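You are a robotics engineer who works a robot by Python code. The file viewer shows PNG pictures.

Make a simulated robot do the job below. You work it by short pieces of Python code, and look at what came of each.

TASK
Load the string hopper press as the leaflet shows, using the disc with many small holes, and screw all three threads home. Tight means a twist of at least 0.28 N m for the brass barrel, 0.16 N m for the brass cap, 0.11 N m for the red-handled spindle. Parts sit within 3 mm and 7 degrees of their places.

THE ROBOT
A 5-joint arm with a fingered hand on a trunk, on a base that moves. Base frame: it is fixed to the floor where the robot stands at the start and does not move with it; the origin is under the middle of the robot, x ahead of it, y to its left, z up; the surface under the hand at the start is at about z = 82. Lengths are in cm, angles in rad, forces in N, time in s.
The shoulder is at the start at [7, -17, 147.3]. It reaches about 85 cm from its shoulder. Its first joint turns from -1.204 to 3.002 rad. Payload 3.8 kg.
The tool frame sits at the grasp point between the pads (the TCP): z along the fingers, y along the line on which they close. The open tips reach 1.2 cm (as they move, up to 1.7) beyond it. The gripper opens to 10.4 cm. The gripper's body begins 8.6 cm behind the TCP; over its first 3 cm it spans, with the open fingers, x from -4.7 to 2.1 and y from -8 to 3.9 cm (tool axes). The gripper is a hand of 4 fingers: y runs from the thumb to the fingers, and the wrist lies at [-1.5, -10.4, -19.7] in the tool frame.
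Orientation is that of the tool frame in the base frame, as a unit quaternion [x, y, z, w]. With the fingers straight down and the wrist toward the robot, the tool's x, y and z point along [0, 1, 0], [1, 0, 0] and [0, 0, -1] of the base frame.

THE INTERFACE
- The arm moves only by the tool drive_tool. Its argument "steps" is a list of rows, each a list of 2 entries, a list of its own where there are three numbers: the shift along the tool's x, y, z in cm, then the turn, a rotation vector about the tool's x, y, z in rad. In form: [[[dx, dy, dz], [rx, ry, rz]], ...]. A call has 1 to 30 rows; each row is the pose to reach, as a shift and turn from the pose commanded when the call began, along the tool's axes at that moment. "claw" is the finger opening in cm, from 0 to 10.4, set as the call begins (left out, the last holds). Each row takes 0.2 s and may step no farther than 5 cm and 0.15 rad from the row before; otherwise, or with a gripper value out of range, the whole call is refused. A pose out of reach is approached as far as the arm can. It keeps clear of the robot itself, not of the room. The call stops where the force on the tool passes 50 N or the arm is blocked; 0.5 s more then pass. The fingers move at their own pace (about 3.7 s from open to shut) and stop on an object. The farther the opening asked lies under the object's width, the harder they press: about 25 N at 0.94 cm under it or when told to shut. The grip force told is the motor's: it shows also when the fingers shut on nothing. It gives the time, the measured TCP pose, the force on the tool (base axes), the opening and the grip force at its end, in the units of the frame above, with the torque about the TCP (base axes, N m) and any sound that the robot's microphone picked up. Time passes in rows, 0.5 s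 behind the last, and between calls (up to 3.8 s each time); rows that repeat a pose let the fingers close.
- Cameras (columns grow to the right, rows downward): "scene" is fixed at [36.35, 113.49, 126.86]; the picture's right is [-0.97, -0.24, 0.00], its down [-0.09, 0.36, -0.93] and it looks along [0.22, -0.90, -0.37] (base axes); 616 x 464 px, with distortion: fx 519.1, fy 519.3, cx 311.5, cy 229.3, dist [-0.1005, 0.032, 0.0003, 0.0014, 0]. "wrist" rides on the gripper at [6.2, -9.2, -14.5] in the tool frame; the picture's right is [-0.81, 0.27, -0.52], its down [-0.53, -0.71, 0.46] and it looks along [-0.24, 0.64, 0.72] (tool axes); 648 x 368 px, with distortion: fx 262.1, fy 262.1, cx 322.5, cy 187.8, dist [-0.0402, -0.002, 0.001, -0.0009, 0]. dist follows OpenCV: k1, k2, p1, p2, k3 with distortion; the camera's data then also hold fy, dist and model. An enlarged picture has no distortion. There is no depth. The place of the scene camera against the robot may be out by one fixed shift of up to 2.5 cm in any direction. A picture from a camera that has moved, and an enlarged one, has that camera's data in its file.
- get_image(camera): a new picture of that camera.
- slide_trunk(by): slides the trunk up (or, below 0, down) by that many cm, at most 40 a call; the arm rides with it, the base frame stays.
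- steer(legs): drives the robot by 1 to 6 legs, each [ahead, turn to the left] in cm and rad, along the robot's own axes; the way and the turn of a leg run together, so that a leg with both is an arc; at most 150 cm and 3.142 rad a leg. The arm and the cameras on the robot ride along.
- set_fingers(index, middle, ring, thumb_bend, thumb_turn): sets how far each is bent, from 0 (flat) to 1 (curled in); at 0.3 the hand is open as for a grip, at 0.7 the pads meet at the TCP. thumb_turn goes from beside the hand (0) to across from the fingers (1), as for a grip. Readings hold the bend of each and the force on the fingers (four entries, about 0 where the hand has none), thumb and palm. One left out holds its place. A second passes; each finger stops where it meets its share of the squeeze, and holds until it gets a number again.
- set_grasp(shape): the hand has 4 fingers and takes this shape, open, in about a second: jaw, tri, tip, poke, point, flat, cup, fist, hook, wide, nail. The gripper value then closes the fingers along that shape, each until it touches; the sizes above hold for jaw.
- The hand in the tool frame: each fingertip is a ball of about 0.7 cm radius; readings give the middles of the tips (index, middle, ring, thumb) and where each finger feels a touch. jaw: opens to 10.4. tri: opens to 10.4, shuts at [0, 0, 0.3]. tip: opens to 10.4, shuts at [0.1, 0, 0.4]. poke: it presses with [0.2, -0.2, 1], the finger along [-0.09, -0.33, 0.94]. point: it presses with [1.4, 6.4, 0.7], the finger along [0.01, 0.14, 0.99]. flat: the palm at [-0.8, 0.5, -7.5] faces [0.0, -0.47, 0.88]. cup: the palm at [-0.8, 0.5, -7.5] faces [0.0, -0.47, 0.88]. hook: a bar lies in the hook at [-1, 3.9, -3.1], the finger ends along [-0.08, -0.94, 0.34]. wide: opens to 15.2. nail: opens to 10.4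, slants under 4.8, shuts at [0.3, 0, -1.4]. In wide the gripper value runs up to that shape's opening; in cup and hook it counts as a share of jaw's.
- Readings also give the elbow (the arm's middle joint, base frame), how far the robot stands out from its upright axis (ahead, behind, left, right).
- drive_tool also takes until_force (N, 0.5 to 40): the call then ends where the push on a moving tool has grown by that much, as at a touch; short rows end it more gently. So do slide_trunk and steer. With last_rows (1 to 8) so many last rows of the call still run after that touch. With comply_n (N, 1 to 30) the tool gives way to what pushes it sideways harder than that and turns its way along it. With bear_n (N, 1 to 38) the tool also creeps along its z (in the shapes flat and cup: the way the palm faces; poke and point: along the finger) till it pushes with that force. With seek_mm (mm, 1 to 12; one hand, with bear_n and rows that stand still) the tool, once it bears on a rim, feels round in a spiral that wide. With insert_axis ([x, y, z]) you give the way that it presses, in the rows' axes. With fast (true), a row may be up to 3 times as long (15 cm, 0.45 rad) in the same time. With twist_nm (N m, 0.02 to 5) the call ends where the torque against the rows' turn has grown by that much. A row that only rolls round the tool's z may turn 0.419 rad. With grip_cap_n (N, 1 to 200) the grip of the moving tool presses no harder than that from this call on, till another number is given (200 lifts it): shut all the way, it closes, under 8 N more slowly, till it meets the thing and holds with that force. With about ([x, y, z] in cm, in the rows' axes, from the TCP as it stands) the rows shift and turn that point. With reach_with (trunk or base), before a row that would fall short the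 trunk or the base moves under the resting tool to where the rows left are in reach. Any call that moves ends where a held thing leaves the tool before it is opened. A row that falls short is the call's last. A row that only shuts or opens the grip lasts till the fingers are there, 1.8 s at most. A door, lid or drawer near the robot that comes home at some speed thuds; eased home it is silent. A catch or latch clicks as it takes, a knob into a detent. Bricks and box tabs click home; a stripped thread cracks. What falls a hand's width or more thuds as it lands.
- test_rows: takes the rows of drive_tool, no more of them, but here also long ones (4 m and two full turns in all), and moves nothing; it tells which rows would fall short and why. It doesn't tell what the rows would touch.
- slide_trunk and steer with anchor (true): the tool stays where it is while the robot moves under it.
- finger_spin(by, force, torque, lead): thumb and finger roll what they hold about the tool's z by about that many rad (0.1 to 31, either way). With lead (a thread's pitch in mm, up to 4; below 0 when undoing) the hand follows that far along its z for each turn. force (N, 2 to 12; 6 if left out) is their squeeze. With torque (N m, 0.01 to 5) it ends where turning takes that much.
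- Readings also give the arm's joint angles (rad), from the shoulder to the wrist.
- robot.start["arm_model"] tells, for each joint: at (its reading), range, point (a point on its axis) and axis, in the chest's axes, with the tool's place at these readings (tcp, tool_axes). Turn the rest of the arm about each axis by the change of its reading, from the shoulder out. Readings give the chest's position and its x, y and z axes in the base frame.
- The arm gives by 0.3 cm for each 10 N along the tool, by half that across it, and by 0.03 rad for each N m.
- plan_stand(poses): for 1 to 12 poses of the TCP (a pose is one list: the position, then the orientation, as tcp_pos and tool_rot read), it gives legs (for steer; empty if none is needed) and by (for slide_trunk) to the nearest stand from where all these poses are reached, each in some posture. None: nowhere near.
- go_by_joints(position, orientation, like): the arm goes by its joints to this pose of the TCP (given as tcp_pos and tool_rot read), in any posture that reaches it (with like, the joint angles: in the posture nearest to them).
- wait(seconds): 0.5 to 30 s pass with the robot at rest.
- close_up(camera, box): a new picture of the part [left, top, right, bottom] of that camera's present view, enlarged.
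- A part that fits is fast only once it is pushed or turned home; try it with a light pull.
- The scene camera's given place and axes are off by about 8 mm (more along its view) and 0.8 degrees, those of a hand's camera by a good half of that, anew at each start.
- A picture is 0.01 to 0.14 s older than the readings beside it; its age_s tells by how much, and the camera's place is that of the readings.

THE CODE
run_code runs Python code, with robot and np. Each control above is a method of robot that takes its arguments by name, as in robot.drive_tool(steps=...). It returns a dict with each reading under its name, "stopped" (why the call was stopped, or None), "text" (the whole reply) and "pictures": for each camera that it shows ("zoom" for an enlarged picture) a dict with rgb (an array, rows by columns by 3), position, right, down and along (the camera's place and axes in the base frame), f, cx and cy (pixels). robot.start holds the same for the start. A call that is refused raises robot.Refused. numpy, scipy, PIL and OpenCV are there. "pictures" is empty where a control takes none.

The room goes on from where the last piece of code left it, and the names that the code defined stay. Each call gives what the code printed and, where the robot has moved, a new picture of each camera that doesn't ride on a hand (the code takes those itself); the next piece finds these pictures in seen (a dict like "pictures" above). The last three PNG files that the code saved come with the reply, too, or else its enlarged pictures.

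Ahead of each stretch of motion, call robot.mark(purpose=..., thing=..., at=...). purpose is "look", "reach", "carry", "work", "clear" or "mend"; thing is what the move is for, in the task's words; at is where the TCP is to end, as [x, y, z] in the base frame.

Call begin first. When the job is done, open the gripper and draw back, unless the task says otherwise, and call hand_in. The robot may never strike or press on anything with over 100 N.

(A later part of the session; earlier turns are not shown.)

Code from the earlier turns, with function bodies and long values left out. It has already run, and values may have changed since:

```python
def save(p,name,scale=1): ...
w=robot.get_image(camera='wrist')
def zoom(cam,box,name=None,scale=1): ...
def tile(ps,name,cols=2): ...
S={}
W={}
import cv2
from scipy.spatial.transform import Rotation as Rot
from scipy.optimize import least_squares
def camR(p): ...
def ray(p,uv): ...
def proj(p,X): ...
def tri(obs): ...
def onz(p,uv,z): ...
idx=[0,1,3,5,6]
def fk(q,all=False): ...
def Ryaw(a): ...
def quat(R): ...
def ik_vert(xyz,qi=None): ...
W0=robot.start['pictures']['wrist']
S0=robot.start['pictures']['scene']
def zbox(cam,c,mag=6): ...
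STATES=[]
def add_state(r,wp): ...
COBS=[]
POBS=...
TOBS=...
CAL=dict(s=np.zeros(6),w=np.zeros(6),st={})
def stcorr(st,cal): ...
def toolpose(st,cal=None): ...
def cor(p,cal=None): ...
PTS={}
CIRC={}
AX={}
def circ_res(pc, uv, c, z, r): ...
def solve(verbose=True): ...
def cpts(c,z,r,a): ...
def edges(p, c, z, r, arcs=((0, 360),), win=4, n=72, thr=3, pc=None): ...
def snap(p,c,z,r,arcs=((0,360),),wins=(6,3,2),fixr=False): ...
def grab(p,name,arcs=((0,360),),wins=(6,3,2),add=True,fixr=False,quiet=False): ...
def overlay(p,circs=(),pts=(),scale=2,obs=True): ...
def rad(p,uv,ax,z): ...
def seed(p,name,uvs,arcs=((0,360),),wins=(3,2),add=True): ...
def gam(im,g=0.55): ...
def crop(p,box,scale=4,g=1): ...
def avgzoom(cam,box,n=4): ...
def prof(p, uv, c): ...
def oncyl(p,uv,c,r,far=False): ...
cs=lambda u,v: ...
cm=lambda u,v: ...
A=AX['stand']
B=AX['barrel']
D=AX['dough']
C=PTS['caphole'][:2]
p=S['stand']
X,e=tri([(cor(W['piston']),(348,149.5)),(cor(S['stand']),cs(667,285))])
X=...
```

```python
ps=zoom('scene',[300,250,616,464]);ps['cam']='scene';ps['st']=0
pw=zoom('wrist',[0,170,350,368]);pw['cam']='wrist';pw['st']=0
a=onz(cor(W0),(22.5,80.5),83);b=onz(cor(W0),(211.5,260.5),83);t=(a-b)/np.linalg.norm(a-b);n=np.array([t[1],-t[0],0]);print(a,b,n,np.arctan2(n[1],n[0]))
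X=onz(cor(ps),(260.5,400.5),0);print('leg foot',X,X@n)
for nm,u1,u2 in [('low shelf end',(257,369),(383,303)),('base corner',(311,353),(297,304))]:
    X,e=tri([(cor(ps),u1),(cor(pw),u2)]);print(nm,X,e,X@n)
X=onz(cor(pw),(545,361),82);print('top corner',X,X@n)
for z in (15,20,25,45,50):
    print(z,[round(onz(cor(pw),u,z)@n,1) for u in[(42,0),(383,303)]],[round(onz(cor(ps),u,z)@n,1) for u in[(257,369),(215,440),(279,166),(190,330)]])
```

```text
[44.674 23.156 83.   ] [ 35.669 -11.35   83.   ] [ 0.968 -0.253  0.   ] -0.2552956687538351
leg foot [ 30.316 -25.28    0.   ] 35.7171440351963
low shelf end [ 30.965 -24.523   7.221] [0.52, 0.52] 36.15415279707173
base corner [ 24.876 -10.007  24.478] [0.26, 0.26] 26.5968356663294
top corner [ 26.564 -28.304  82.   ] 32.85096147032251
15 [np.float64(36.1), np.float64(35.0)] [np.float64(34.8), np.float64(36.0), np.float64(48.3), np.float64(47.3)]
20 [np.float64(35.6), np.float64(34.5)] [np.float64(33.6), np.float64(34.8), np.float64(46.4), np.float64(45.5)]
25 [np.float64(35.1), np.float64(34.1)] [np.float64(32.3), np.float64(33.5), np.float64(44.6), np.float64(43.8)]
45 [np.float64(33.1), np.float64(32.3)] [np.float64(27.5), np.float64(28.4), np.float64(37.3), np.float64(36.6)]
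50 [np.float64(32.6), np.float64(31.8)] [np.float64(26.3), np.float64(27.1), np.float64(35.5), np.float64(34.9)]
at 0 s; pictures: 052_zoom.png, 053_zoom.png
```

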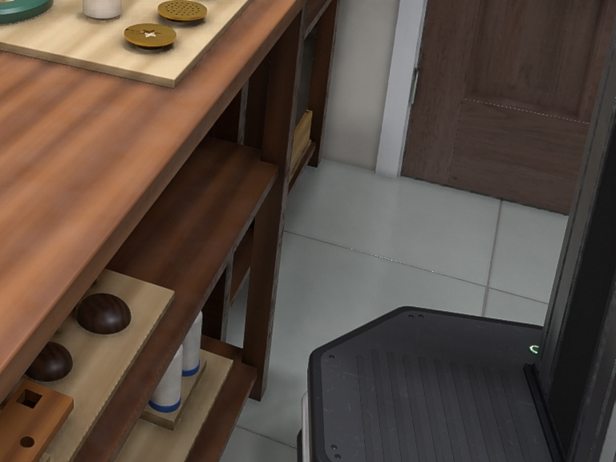

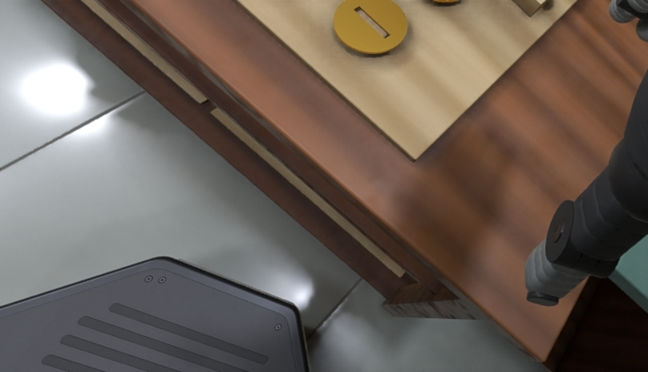

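```python
LAST=dict(r=robot.start)
CMD={}
def meas(r=None):
    r=r or LAST['r']; return np.array(r['tcp_pos']),Rot.from_quat(r['tool_rot']).as_matrix()
def rep(r,full=False):
    LAST['r']=r
    if full: print(r['text']);return r
    p,R=meas(r)
    skip={'stopped','text','pictures','tool_rot','elbow','stands out','chest axes','shape','trunk travel left (down, up)','robot x, y, heading'}
    print('STOP:',r['stopped'],'| zaxis',R[:,2],'yaw',round(np.arctan2(R[1,1],R[0,1]),3),'|','; '.join(f'{k}: {v}' for k,v in r.items() if k not in skip))
    return r
def sync(): CMD['p'],CMD['R']=meas()
def chest():
    r=LAST['r'];M=np.array(r['chest axes']).T;u,s,vt=np.linalg.svd(M);return np.array(r['chest position']),u@vt
def newstate():
    w=robot.get_image(camera='wrist')['pictures']['wrist'];st=add_state(LAST['r'],w);w['cam']='wrist';w['st']=st;LAST['w']=w;return w
def look(cam,X,mag=6):
    base=LAST['w'] if cam=='wrist' else S0
    uv=proj(cor(base),X)[0];p=zoom(cam,zbox(cam,uv,mag));p['cam']=cam;p['st']=len(STATES)-1;return p
robot.mark(purpose='reach',thing='disc with many small holes',at=[45.4,6.9,84.8])
r=rep(robot.steer(legs=[[3.5,0.345]]),True)
if not r['stopped']:
    w1=newstate()
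    V1={k:look('wrist',np.r_[AX[a],z]) for k,a,z in [('disc','disc',84.45),('star','star',84.45),('slot','slot',84.45),('dough','dough',88.6),('barrel','barrel',92.1),('stand','stand',91.6)]}
    r=rep(robot.slide_trunk(by=-10),True)
    w2=newstate();save(w1,'a.png',2);save(w2,'b.png',2)
```

```text
clock: 1.9
tcp_pos: [39.96, -2.99, 107.3]
tool_rot: [0.576, 0.817, -0.002, 0.001]
contact_force: [0.3, 0.3, 0.1]
torque: [-0.02, 0.0, -0.01]
grip_width: 10.37
grasp_force: 0.1
shape: jaw
bend: [0.3, 0.3, 0.3, 0.3, 0.97]
finger forces: [0.0, 0.0, 0.1, 0.0, 0.0, 0.0]
fingertips: [[0.7, 5.75, 0.31], [-1.13, 5.91, 0.43], [-2.8, 5.9, -0.05], [0.01, -5.92, 0.18]]
joint angles: [-0.386, 0.009, 0.0, 2.51, 0.0, -1.478, 0.007]
elbow: [6.28, -16.87, 114.61]
trunk travel left (down, up): [-92.5, 1.5]
robot x, y, heading: [3.41, 0.58, 0.344]
stands out: [40.8, 27.2, 30.9, 30.9]
chest position: [3.44, 0.71, 147.29]
chest axes: [[0.9406, 0.3395, -0.0007], [-0.3395, 0.9406, 0.0], [0.0006, 0.0003, 1.0]]
clock: 3.6
tcp_pos: [39.88, -2.88, 97.4]
tool_rot: [0.576, 0.817, -0.002, 0.002]
contact_force: [-0.4, 0.9, -0.1]
torque: [-0.02, 0.0, 0.0]
grip_width: 10.37
grasp_force: 0.1
shape: jaw
bend: [0.3, 0.3, 0.3, 0.3, 0.97]
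finger forces: [0.1, 0.0, 0.0, 0.0, 0.1, 0.0]
fingertips: [[0.7, 5.75, 0.31], [-1.13, 5.91, 0.43], [-2.8, 5.9, -0.05], [0.01, -5.92, 0.18]]
joint angles: [-0.386, 0.01, 0.0, 2.51, 0.0, -1.48, 0.009]
elbow: [6.44, -16.64, 104.52]
trunk travel left (down, up): [-82.5, 11.5]
robot x, y, heading: [3.41, 0.58, 0.344]
stands out: [40.7, 27.2, 30.9, 30.9]
chest position: [3.28, 0.51, 137.25]
chest axes: [[0.9406, 0.3395, 0.0001], [-0.3395, 0.9406, 0.0001], [0.0, -0.0001, 1.0]]
at 4 s; pictures: scene, a.png, b.png
```

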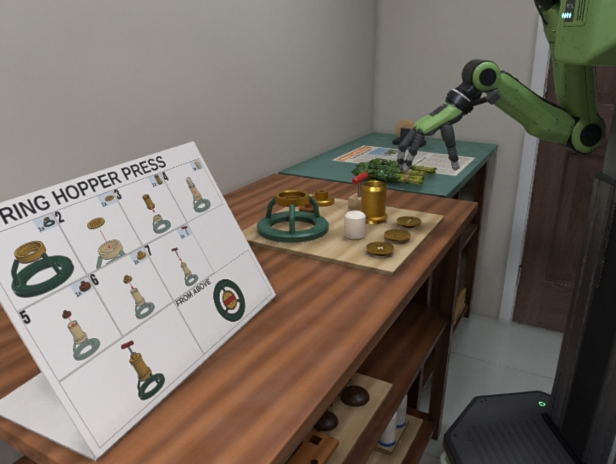

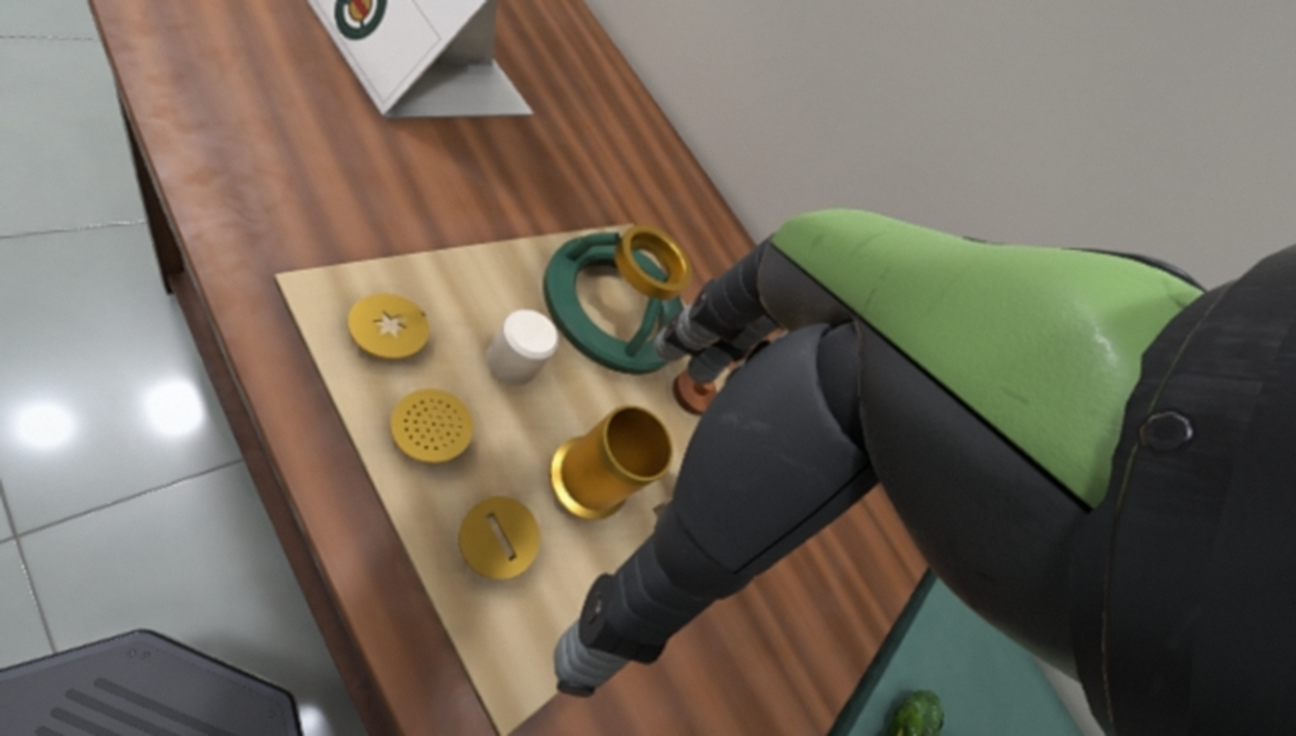

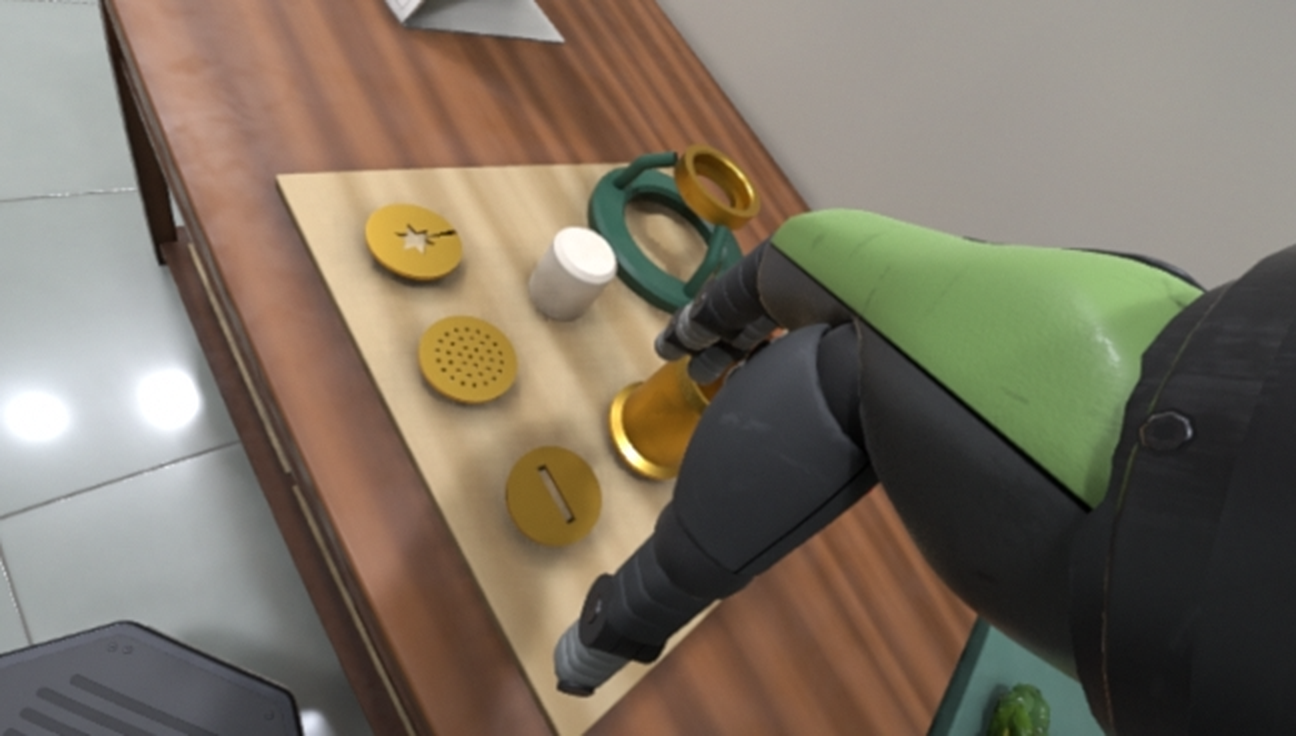

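```python
V2={k:look('wrist',np.r_[AX[a],z]) for k,a,z in [('disc','disc',84.45),('star','star',84.45),('slot','slot',84.45),('dough','dough',88.6),('stand','stand',91.6)]}
for V in (V1,V2):
    for n in('disc','slot','star'): grab(V[n],n,wins=(8,4,2,2))
    grab(V['dough'],'dough',arcs=((-100,100),(160,200)),wins=(8,4,2,2))
    grab(V['stand'],'stand_o',wins=(7,3,2,2))
grab(V1['barrel'],'barrel_o',wins=(4,2,2));grab(V1['barrel'],'barrel_i',wins=(4,2,2))
tp,tR=toolpose(2);sh=look('scene',tp);ft=np.array(LAST['r']['fingertips'])
tile([overlay(V[k],[c],scale=1) for V in(V1,V2) for k,c in[('disc','disc'),('dough','dough'),('stand','stand_o')]]+[overlay(V1['barrel'],['barrel_o','barrel_i'],scale=1),overlay(V2['star'],['star'],scale=1)],'a.png')
save(overlay(sh,pts=[tp+tR@t for t in ft]),'b.png')
```

```text
disc wrist 1 72 dc [-0.116 -0.001] r 2.859 inl 1.0
slot wrist 1 67 dc [-0.127 -0.034] r 2.86 inl 1.0
star wrist 1 72 dc [-0.115  0.018] r 2.855 inl 1.0
dough wrist 1 48 dc [-0.074  0.005] r 1.906 inl 1.0
stand_o wrist 1 70 dc [-0.063 -0.008] r 3.808 inl 1.0
disc wrist 2 72 dc [-0.095  0.074] r 2.86 inl 1.0
slot wrist 2 68 dc [-0.109  0.03 ] r 2.862 inl 1.0
star wrist 2 72 dc [-0.076  0.097] r 2.858 inl 1.0
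dough wrist 2 48 dc [-0.052  0.063] r 1.905 inl 1.0
stand_o wrist 2 71 dc [-0.     0.043] r 3.816 inl 0.99
barrel_o wrist 1 62 dc [-0.076 -0.047] r 2.857 inl 0.9
barrel_i wrist 1 72 dc [-0.074 -0.049] r 2.657 inl 1.0
at 4 s; pictures: a.png, b.png
```

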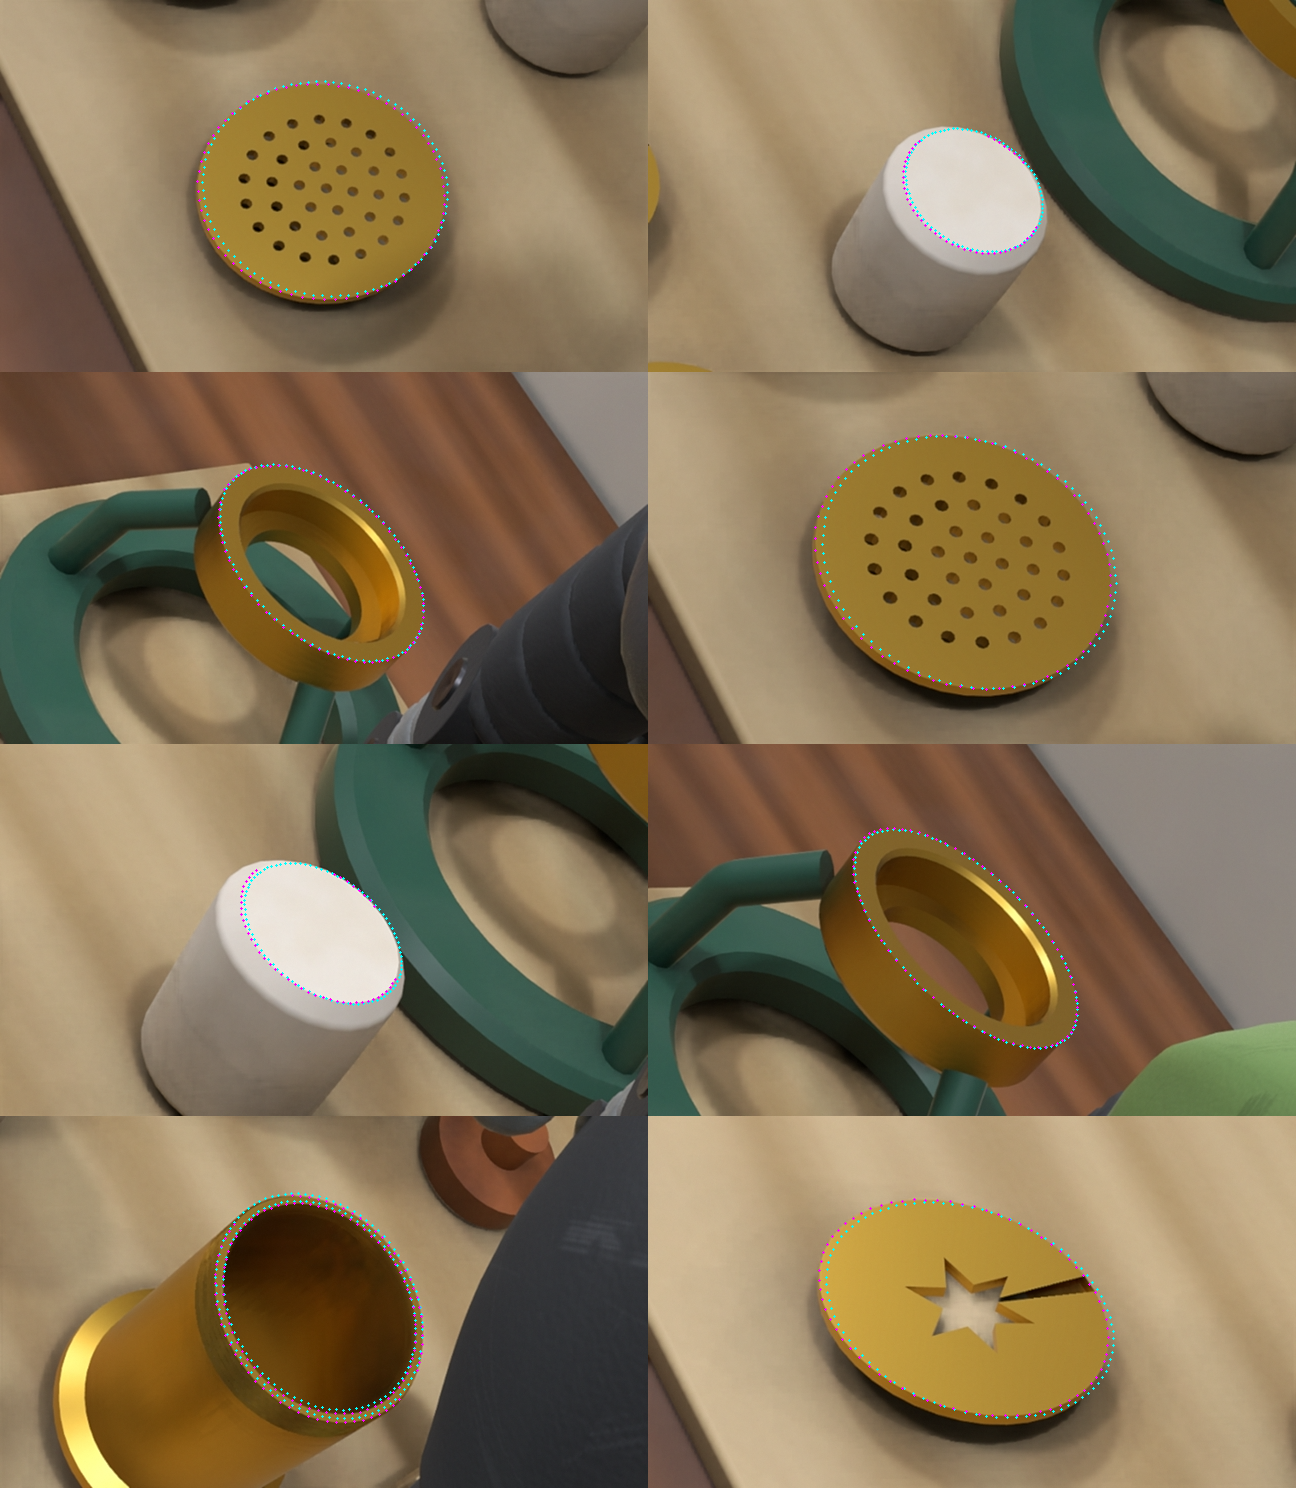

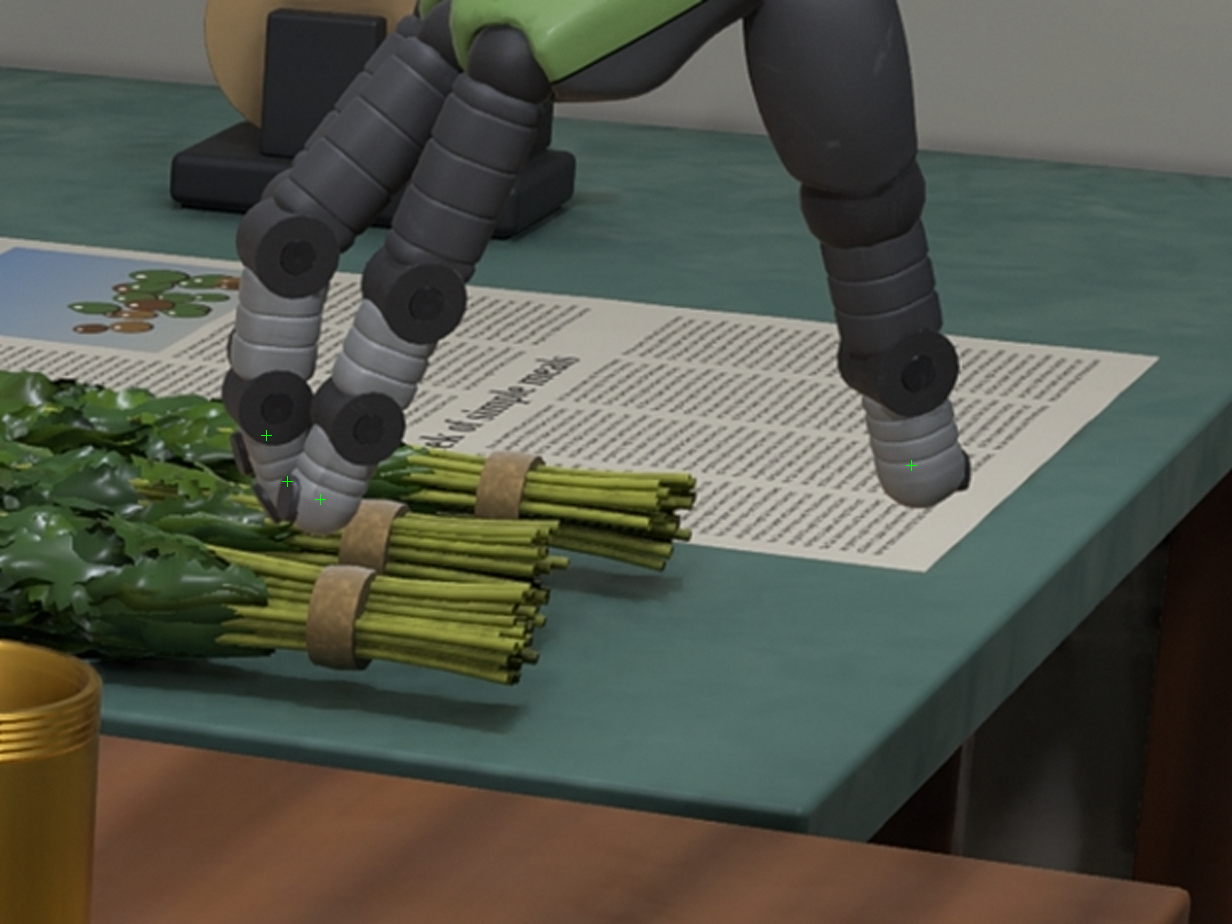

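```python
TOBS+=[(sh,ft[0],(161.8,248.3)),(sh,ft[3],(459.6,231.3))]
solve()
rep(robot.set_grasp(shape='tri'));sync()
QL=dict(q=np.array(LAST['r']['joint angles']))
def Rvert(P):
    cp,cR=chest();q,e,yaw=ik_vert(cR.T@(np.array(P)-cp),QL['q']);QL['q']=q
    if e>0.15: print('WARN ik',P,round(e,2),q[idx])
    return Ryaw(yaw+np.arctan2(cR[1,0],cR[0,0]))
def torows(poses):
    return [[[float(v) for v in CMD['R'].T@(np.array(p)-CMD['p'])],[float(v) for v in Rot.from_matrix(CMD['R'].T@R).as_rotvec()]] for p,R in poses]
def path(wps,vmax=3.0,blend=2.5,acc=0.8,vend=0.3):
    P=[np.array(CMD['p'],float)]+[np.array(w,float) for w in wps];pts=[P[0]]
    for i in range(1,len(P)-1):
        a,b,c=P[i-1],P[i],P[i+1];la,lc=np.linalg.norm(a-b),np.linalg.norm(c-b)
        s=b+(a-b)/la*min(blend,la/2);e=b+(c-b)/lc*min(blend,lc/2)
        pts+=[(1-t)**2*s+2*t*(1-t)*b+t*t*e for t in np.linspace(0,1,12)]
    pts=np.array(pts+[P[-1]]);L=np.r_[0,np.cumsum(np.linalg.norm(np.diff(pts,axis=0),axis=1))]
    ss=np.linspace(0,L[-1],400);v=np.minimum(vmax,np.minimum(np.sqrt(0.09+2*acc*ss),np.sqrt(vend**2+2*acc*(L[-1]-ss))))
    tt=np.r_[0,np.cumsum(np.diff(ss)/(0.5*(v[1:]+v[:-1])))];n=max(int(np.ceil(tt[-1])),1)
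    sk=np.interp(np.linspace(0,tt[-1],n+1)[1:],tt,ss)
    return [np.array([np.interp(s,L,pts[:,k]) for k in range(3)]) for s in sk]
def drive(poses,test=True,**kw):
    rows=torows(poses)
    if test:
        t=robot.test_rows(steps=rows)
        if 'would fall short' in t: print(t['text']);raise RuntimeError('short')
    r=rep(robot.drive_tool(steps=rows,**kw))
    if r['stopped'] or 'bear_n' in kw or 'comply_n' in kw: sync()
    else: CMD['p'],CMD['R']=np.array(poses[-1][0]),poses[-1][1]
    p,R=meas();print('   meas-cmd',p-CMD['p'],Rot.from_matrix(R@CMD['R'].T).as_rotvec())
    return r
def go(wps,vmax=3.0,blend=2.5,acc=0.8,hold=0,**kw):
    poses=[(p,Rvert(p)) for p in path(wps,vmax,blend,acc)]
    return drive(poses+[poses[-1]]*hold,**kw)
def stay(n=1,**kw): return drive([(CMD['p'],CMD['R'])]*n,test=False,**kw)
d=AX['disc']
go([[d[0]-0.3,d[1]-0.3,93],[d[0],d[1],87.0]],claw=7.4,blend=4)
w=newstate();save(w,'a.png',2)
tp,tR=toolpose(len(STATES)-1);ft=np.array(LAST['r']['fingertips']);print([tp+tR@t for t in ft])
sh=look('scene',tp);save(overlay(sh,pts=[tp+tR@t for t in ft]),'b.png')
```

```text
pt slot scene 0 [-1.948 -0.888]
 tip scene 0 [ 0.085 -0.025]
 tip scene 0 [ 0.048 -0.022]
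 tip wrist 0 [-0.093  0.003]
 tip wrist 0 [0.017 0.004]
 tip scene 2 [-0.066  0.006]
 tip scene 2 [-0.162  0.028]
scene [ 0.889 -0.433 -1.219  0.009 -0.014 -0.001] [0.447 0.407 0.219 0.002 0.004 0.002]
wrist [ 0.068  0.593  0.48   0.009 -0.005  0.002] [0.061 0.066 0.071 0.003 0.002 0.003]
caphole [ 67.265 -14.172  86.35 ] [0.13  0.119 0.098]
cornerL [44.428 23.138 82.961] [0.124 0.161 0.114]
disc [45.393  6.934 84.412] [0.08  0.076 0.09 ]
slot [43.568 -2.285 84.439] [0.071 0.066 0.094]
axis barrel [52.304 -3.909] [0.079 0.071]
axis cap [ 67.228 -14.326] [3. 3.]
axis disc [45.394  6.94 ] [0.076 0.072]
axis dough [54.71   7.728] [0.091 0.088]
axis slot [43.588 -2.314] [0.061 0.061]
axis stand [69.181  6.649] [0.128 0.125]
axis star [48.085 15.174] [0.098 0.093]
circ barrel_i [92.102  2.644] [0.074 0.01 ]
circ barrel_o [92.102  2.844] [0.074 0.011]
circ disc [84.418  2.853] [0.084 0.01 ]
circ dough [88.519  1.901] [0.077 0.008]
circ slot [84.431  2.851] [0.081 0.01 ]
circ stand_i [91.6   3.05] [3. 3.]
circ stand_o [91.53   3.806] [0.078 0.014]
circ star [84.414  2.854] [0.088 0.01 ]
STOP: None | zaxis [ 0.001 -0.006 -1.   ] yaw 0.343 | clock: 4.5; tcp_pos: [39.87, -2.89, 97.35]; contact_force: [0.1, -0.4, 0.4]; torque: [0.01, 0.0, 0.0]; grip_width: 10.2; grasp_force: 0.0; bend: [0.31, 0.3, 0.93, 0.3, 0.97]; finger forces: [0.1, 0.0, 0.0, 0.0, 0.0, 0.1]; fingertips: [[0.84, 5.82, 0.26], [-0.96, 5.89, 0.42], [-2.56, -0.56, -5.2], [0.02, -6.01, 0.27]]; joint angles: [-0.386, 0.01, 0.0, 2.51, 0.0, -1.478, 0.009]; chest position: [3.29, 0.51, 137.25]
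would fall short: row 2, 3, 4, 5, 6, 7, 8, 9 (row 2: the arm would meet the robot's body; short by 1.4 cm and 0.035 rad; no clear posture reaches the last pose from here; it does with the base -10.0 cm ahead and 0.0 to the left; with reach_with the robot looks for a place from which the rows are in reach)
fingertips at the last pose, as now bent (base frame): [[49.8, 10.7, 86.7], [50.8, 9.3, 86.6], [46.1, 4.5, 92.2], [40.2, 3.7, 86.8]]
Traceback (most recent call last):
  File "code16", line 38, in <module>
    go([[d[0]-0.3,d[1]-0.3,93],[d[0],d[1],87.0]],claw=7.4,blend=4)
    ~~^^^^^^^^^^^^^^^^^^^^^^^^^^^^^^^^^^^^^^^^^^^^^^^^^^^^^^^^^^^^
  File "code16", line 35, in go
    return drive(poses+[poses[-1]]*hold,**kw)
  File "code16", line 27, in drive
    if 'would fall short' in t: print(t['text']);raise RuntimeError('short')
                                                 ^^^^^^^^^^^^^^^^^^^^^^^^^^^
RuntimeError: short
at 5 s; pictures: scene
```

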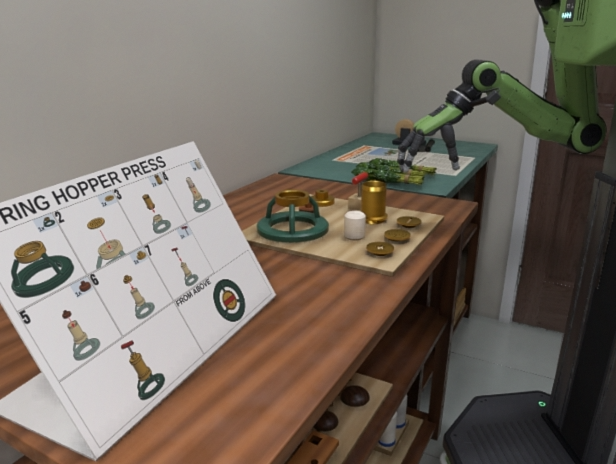

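```python
def feas(Pc):
    cp,cR=chest();P=cp+cR@np.array(Pc,float);mid=cp+cR@np.array([Pc[0],min(Pc[1],-17),Pc[2]])
    QL['q']=np.array(LAST['r']['joint angles'])
    ps=[CMD['p']+(mid-CMD['p'])*t for t in (0.33,0.66,1)]+[mid+(P-mid)*t for t in(0.5,1)]
    t=robot.test_rows(steps=torows([(p,Rvert(p)) for p in ps]));return t.get('would fall short'),QL['q'].copy()
import time;t0=time.time()
for x,z in [(40,-53),(40,-43),(42,-33),(50,-50),(50,-40),(60,-45)]:
    lo,hi=-17,0
    for k in range(4):
        m=(lo+hi)/2;f,q=feas([x,m,z])
        if f: hi=m
        else: lo=m;qq=q
    print(x,z,'ymax',lo,qq[idx],round(time.time()-t0))
cp,cR=chest()
for h in (0.345,0.45,0.5,0.55):
    Rz=Rot.from_rotvec([0,0,h]).as_matrix()
    print(h,{k:tuple(np.round(Rz.T@(np.r_[v,85]-cp),1)[:2].tolist()) for k,v in dict(AX,piston=[68.6,-5.6],spindle=[56.9,-12.5]).items()})
```

```text
40 -53 ymax -9.5625 [-0.253 -0.157  1.929 -1.042 -0.254] 1
40 -43 ymax -10.625 [-0.193 -0.16   2.24  -1.416 -0.262] 2
42 -33 ymax -10.625 [ 0.063 -0.164  2.4   -1.837 -0.274] 3
50 -50 ymax -7.4375 [ 0.057 -0.171  1.722 -1.154 -0.286] 4
50 -40 ymax -8.5 [ 0.142 -0.173  1.988 -1.507 -0.287] 5
60 -45 ymax -5.3125 [ 0.386 -0.179  1.446 -1.211 -0.277] 6
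0.345 {'stand': (64.1, -16.5), 'disc': (41.8, -8.2), 'slot': (37.0, -16.3), 'dough': (50.8, -10.6), 'barrel': (44.6, -20.7), 'star': (47.1, -1.3), 'cap': (55.2, -35.6), 'piston': (59.4, -27.8), 'spindle': (46.1, -30.4)}
0.45 {'stand': (62.0, -23.1), 'disc': (40.7, -12.5), 'slot': (35.1, -20.1), 'dough': (49.4, -15.9), 'barrel': (42.2, -25.3), 'star': (46.7, -6.3), 'cap': (51.1, -41.2), 'piston': (56.2, -33.9), 'spindle': (42.6, -35.0)}
0.5 {'stand': (60.8, -26.2), 'disc': (40.0, -14.5), 'slot': (34.0, -21.8), 'dough': (48.6, -18.3), 'barrel': (40.9, -27.4), 'star': (46.3, -8.6), 'cap': (49.0, -43.7), 'piston': (54.4, -36.7), 'spindle': (40.8, -37.1)}
0.55 {'stand': (59.4, -29.2), 'disc': (39.3, -16.5), 'slot': (32.9, -23.5), 'dough': (47.6, -20.7), 'barrel': (39.5, -29.4), 'star': (45.9, -10.9), 'cap': (46.8, -46.1), 'piston': (52.5, -39.3), 'spindle': (38.9, -39.1)}
at 5 s; pictures: scene
```

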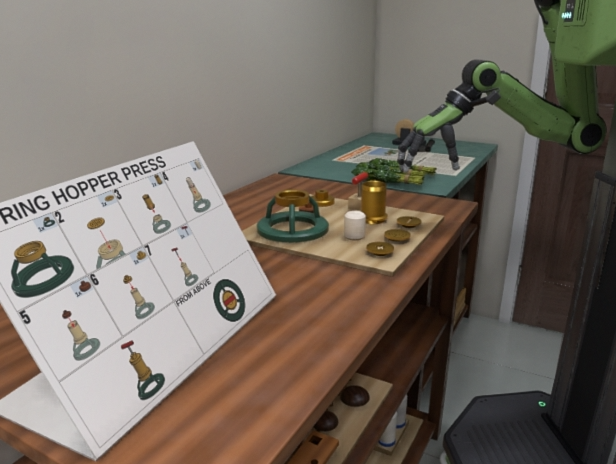

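```python
robot.mark(purpose='reach',thing='disc with many small holes',at=[45.4,6.9,84.8])
rep(robot.steer(legs=[[0,0.052]]));sync();QL['q']=np.array(LAST['r']['joint angles'])
cp,cR=chest();d=AX['disc'];dc=cR.T@(np.r_[d,87]-cp);print(dc,cR.T@(CMD['p']-cp))
wp1=cp+cR@np.array([dc[0]-0.5,-14,-43]);print(wp1)
go([wp1,[d[0],d[1],90.5],[d[0],d[1],87.0]],claw=7.4,blend=4)
w=newstate();save(w,'a.png',2)
tp,tR=toolpose(len(STATES)-1);ft=np.array(LAST['r']['fingertips']);print([tp+tR@t for t in ft])
sh=look('scene',tp);save(overlay(sh,pts=[tp+tR@t for t in ft]),'b.png')
```

```text
STOP: None | zaxis [ 0.001 -0.006 -1.   ] yaw 0.397 | clock: 5.3; tcp_pos: [39.99, -0.93, 97.22]; contact_force: [-0.2, 0.1, 0.0]; torque: [-0.02, 0.0, 0.02]; grip_width: 10.2; grasp_force: 0.0; bend: [0.31, 0.3, 0.95, 0.3, 0.97]; finger forces: [0.1, 0.1, 0.0, 0.1, 0.0, 0.1]; fingertips: [[0.84, 5.82, 0.26], [-0.96, 5.89, 0.42], [-2.5, -0.65, -5.48], [0.02, -6.01, 0.27]]; joint angles: [-0.386, 0.01, 0.0, 2.508, 0.0, -1.478, 0.009]; chest position: [3.47, 0.7, 137.17]
[ 41.077 -10.548 -50.15 ] [ 33.03  -15.699 -39.936]
[46.279  3.57  94.151]
STOP: None | zaxis [-0.004 -0.003 -1.   ] yaw 0.55 | clock: 7.4; tcp_pos: [45.25, 6.69, 86.95]; contact_force: [-0.2, -0.3, 0.7]; torque: [0.05, 0.02, 0.0]; grip_width: 7.52; grasp_force: 0.0; bend: [0.42, 0.41, 0.95, 0.41, 0.99]; finger forces: [0.0, 0.1, 0.0, 0.1, 0.1, 0.0]; fingertips: [[0.89, 4.44, 0.42], [-0.91, 4.4, 0.43], [-2.5, -0.65, -5.48], [0.03, -4.46, 0.3]]; joint angles: [-0.215, -0.134, 0.0, 2.002, 0.0, -1.154, -0.222]; joints allow a turn about the tool's z of: [0.0, 0.0]; chest position: [3.37, 0.56, 137.26]
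   meas-cmd [-0.144 -0.25  -0.05 ] [-0.003  0.004  0.001]
[array([48.57 ,  9.767, 86.51 ]), array([49.476,  8.211, 86.501]), array([46.022,  4.232, 92.433]), array([41.43 ,  4.385, 86.67 ])]
at 7 s; pictures: scene, a.png, b.png
```

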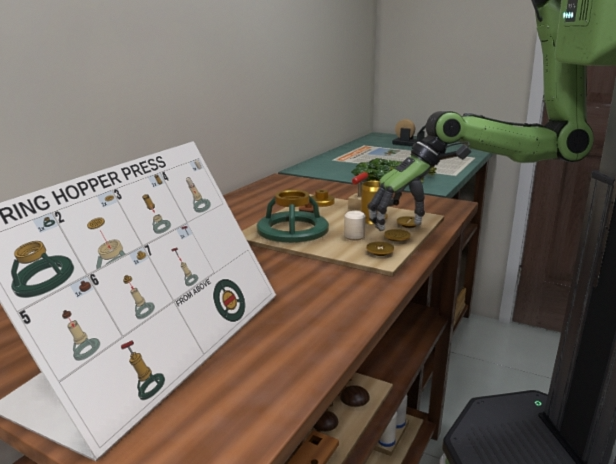

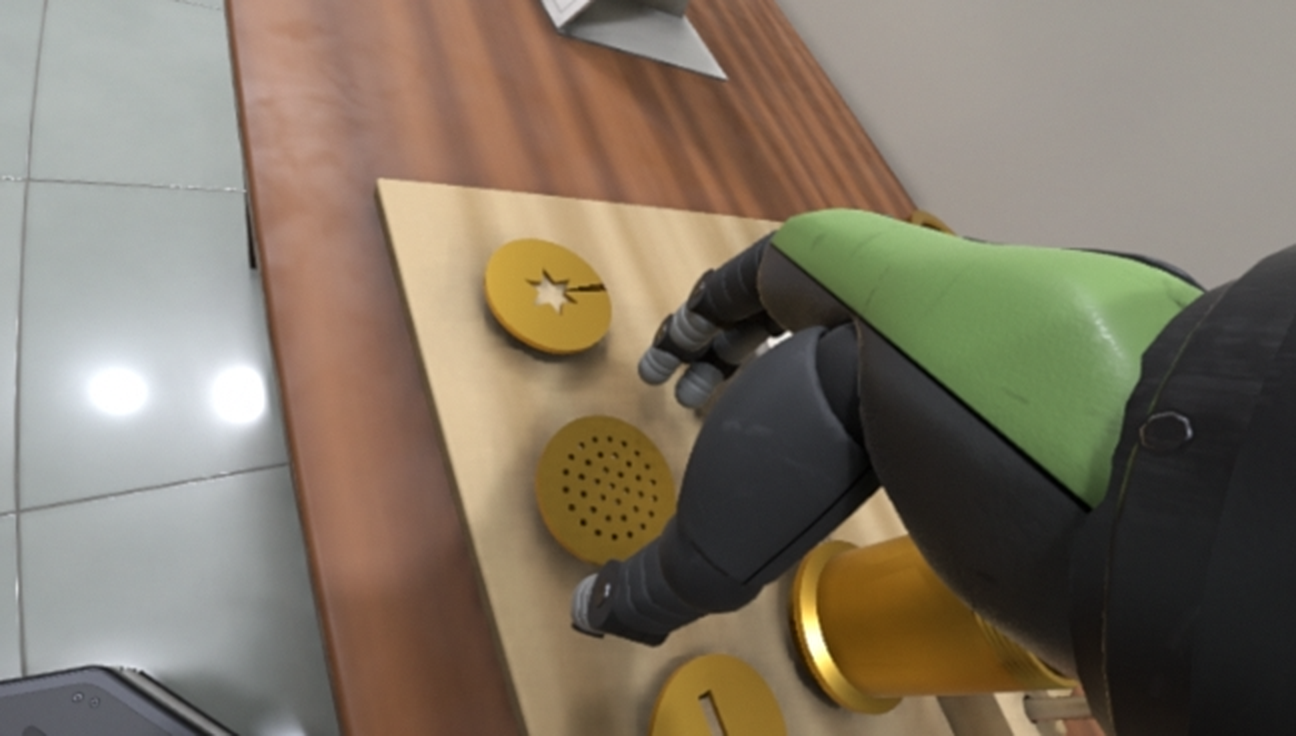

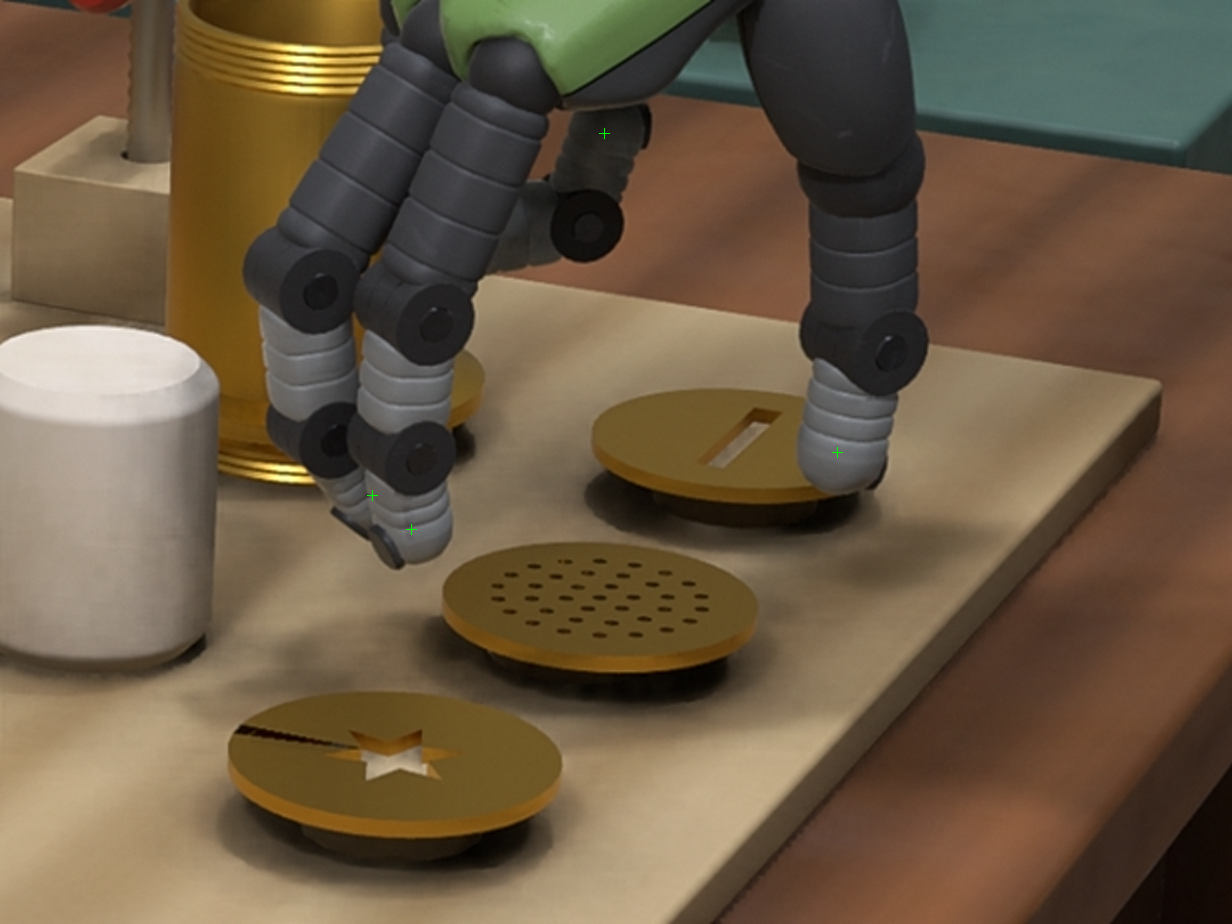

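```python
V3={k:look('wrist',np.r_[AX[k],84.42],4) for k in('disc','star')}
V3['tips']=look('wrist',tp+tR@(ft[0]+ft[1])/2,6)
grab(V3['disc'],'disc',wins=(8,4,2,2));grab(V3['star'],'star',wins=(6,3,2,2))
def sph(p,X,r=0.7):
    pc=cor(p);d=X-pc['position'];d/=np.linalg.norm(d);a=np.cross(d,[0,0,1.]);a/=np.linalg.norm(a);b=np.cross(d,a)
    return proj(pc,[X+r*(np.cos(t)*a+np.sin(t)*b) for t in np.linspace(0,6.28,40)])
def ovt(p,circs=(),scale=2,pts=()):
    tp,tR=toolpose(p['st']);ft=np.array(STATES[p['st']]['r']['fingertips']);P=[tp+tR@t for t in ft]
    im=overlay(p,circs,list(pts)+P,scale)
    for X in P:
        for u in sph(p,X): cv2.circle(im,tuple(int(round(v)) for v in (u+.5)*scale-.5),1,(0,255,0),-1)
    return im
save(ovt(V3['tips']),'a.png');tile([overlay(V3['disc'],['disc'],scale=1),overlay(V3['star'],['star'],scale=1)],'b.png')
```

```text
disc wrist 3 37 dc [-0.019 -0.125] r 2.92 inl 0.76
star wrist 3 72 dc [ 0.048 -0.095] r 2.857 inl 1.0
at 7 s; pictures: a.png, b.png
```

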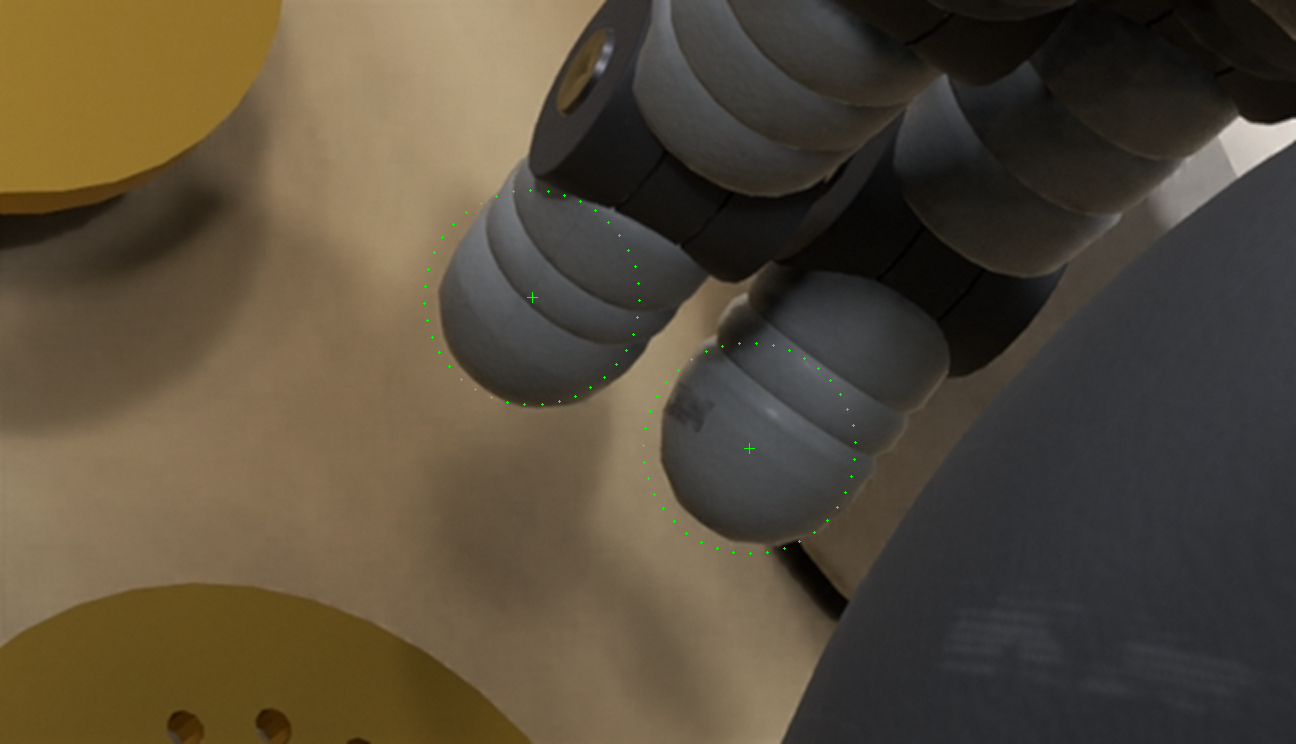

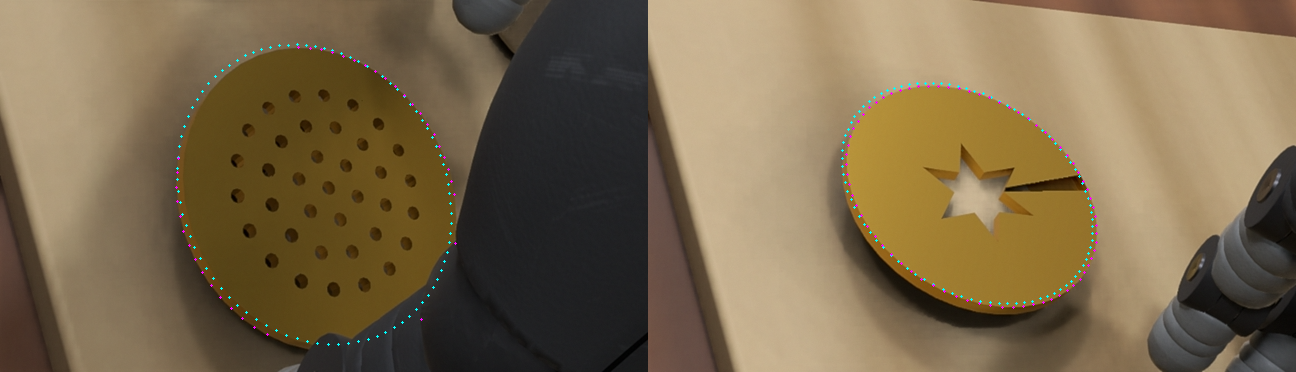

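```python
grab(V3['disc'],'disc',arcs=((160,265),),wins=(8,4,2),fixr=True)
POBS+=[(V3['disc'],'disc',(328.3,187.5)),(V2['disc'],'disc',(321.5,185.5)),(V1['disc'],'disc',(326,188.3))]
TOBS+=[(V3['tips'],ft[0],(270.8,151.3)),(V3['tips'],ft[1],(379.8,222.3)),(sh,ft[0],(205.8,262.8)),(sh,ft[3],(420.3,225.3))]
solve();print(CAL['st'])
def intool(X,st=None):
    tp,tR=toolpose(len(STATES)-1 if st is None else st);return tR.T@(np.array(X)-tp)
print(intool(np.r_[AX['disc'],CIRC['disc']['z']]))
def adopt():
    # take the fitted true pose as the pose now commanded
    CMD['p'],CMD['R']=toolpose(len(STATES)-1)
adopt();print(CMD['p'])
zt=CIRC['disc']['z']
yv=CMD['R'][:,1]
tgt=np.r_[AX['disc']+0.04*yv[:2],zt-0.08+0.40]
robot.mark(purpose='reach',thing='disc with many small holes',at=tgt.round(1).tolist())
go([tgt],vmax=1.0)
stay(6,claw=0,grip_cap_n=7)
w=newstate();tp,tR=toolpose(w['st'])
sh=look('scene',tp);save(ovt(sh,['disc']),'a.png');wz=look('wrist',tp,2.5);save(ovt(wz,['disc']),'b.png')
```

```text
disc wrist 3 21 dc [ 0.057 -0.099] r 2.853 inl 1.0
 pt slot scene 0 [-1.98  -0.896]
 tip scene 0 [ 0.095 -0.037]
 tip scene 0 [ 0.067 -0.031]
 tip wrist 0 [-0.055  0.007]
 tip wrist 0 [0.058 0.009]
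 tip scene 2 [-0.066 -0.017]
 tip scene 2 [-0.162  0.005]
 tip wrist 3 [-0.03  -0.029]
 tip wrist 3 [-0.033  0.026]
 tip scene 3 [0.022 0.047]
 tip scene 3 [-0.036  0.021]
scene [ 1.144 -0.536 -1.309  0.009 -0.012 -0.   ] [0.352 0.273 0.21  0.002 0.003 0.001]
wrist [ 0.008  0.559  0.528  0.007 -0.004  0.004] [0.045 0.055 0.054 0.002 0.002 0.002]
caphole [ 67.22  -14.194  86.345] [0.102 0.093 0.078]
cornerL [44.484 23.1   82.949] [0.086 0.139 0.087]
disc [45.416  6.922 84.41 ] [0.052 0.051 0.06 ]
slot [43.576 -2.284 84.44 ] [0.057 0.053 0.07 ]
axis barrel [52.302 -3.918] [0.06  0.052]
axis cap [ 67.228 -14.326] [3. 3.]
axis disc [45.418  6.924] [0.049 0.051]
axis dough [54.723  7.696] [0.058 0.061]
axis slot [43.596 -2.311] [0.044 0.046]
axis stand [69.178  6.594] [0.084 0.09 ]
axis star [48.122 15.141] [0.063 0.063]
circ barrel_i [92.082  2.641] [0.059 0.008]
circ barrel_o [92.082  2.841] [0.059 0.009]
circ disc [84.413  2.849] [0.053 0.007]
circ dough [88.505  1.898] [0.052 0.006]
circ slot [84.431  2.846] [0.052 0.007]
circ stand_i [91.6   3.05] [3. 3.]
circ stand_o [91.509  3.802] [0.057 0.011]
circ star [84.404  2.85 ] [0.057 0.007]
{0: array([-0.022,  0.011,  0.027,  0.001,  0.001,  0.   ]), 1: array([ 0.009, -0.012, -0.048,  0.001, -0.001, -0.   ]), 2: array([ 0.03 , -0.04 ,  0.001, -0.001, -0.   ,  0.   ]), 3: array([-0.017,  0.042,  0.016,  0.   ,  0.   , -0.001])}
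[0.067 0.27  2.552]
[45.233  6.732 86.966]
STOP: None | zaxis [ 0.006  0.003 -1.   ] yaw 0.54 | clock: 8.4; tcp_pos: [45.51, 6.97, 84.74]; contact_force: [0.8, 0.1, 0.0]; torque: [-0.02, 0.02, 0.0]; grip_width: 7.52; grasp_force: 0.1; bend: [0.42, 0.41, 0.95, 0.41, 0.99]; finger forces: [0.0, 0.1, 0.0, 0.1, 0.1, 0.0]; fingertips: [[0.89, 4.44, 0.42], [-0.91, 4.4, 0.43], [-2.5, -0.65, -5.48], [0.03, -4.46, 0.3]]; joint angles: [-0.216, -0.131, 0.0, 1.92, 0.0, -1.061, -0.213]; joints allow a turn about the tool's z of: [0.0, 0.0]; chest position: [3.38, 0.56, 137.26]
   meas-cmd [0.058 0.025 0.007] [ 0.003 -0.006 -0.001]
STOP: None | zaxis [ 0.006  0.003 -1.   ] yaw 0.54 | clock: 10.8; tcp_pos: [45.49, 6.98, 84.76]; contact_force: [1.1, 0.5, 0.2]; mean force: [0.0, -0.03, 0.11]; torque: [-0.01, 0.0, 0.0]; grip_width: 4.96; grasp_force: 6.7; bend: [0.52, 0.52, 1.0, 0.51, 1.0]; finger forces: [3.8, 3.3, 0.0, 0.0, 7.0, 0.1]; fingertips: [[0.89, 2.96, 0.44], [-0.89, 3.09, 0.39], [-2.55, -0.54, -6.38], [-0.04, -3.48, 0.3]]; touch: [[0.81, 2.48, 0.42], [-0.78, 2.63, 0.41], None, [0.01, -3.06, 0.26]]; joint angles: [-0.216, -0.133, 0.0, 1.922, 0.0, -1.061, -0.213]; joints allow a turn about the tool's z of: [0.0, 0.0]; chest position: [3.36, 0.56, 137.26]
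   meas-cmd [0.038 0.035 0.027] [ 0.003 -0.006 -0.001]
at 11 s; pictures: scene, a.png, b.png
```

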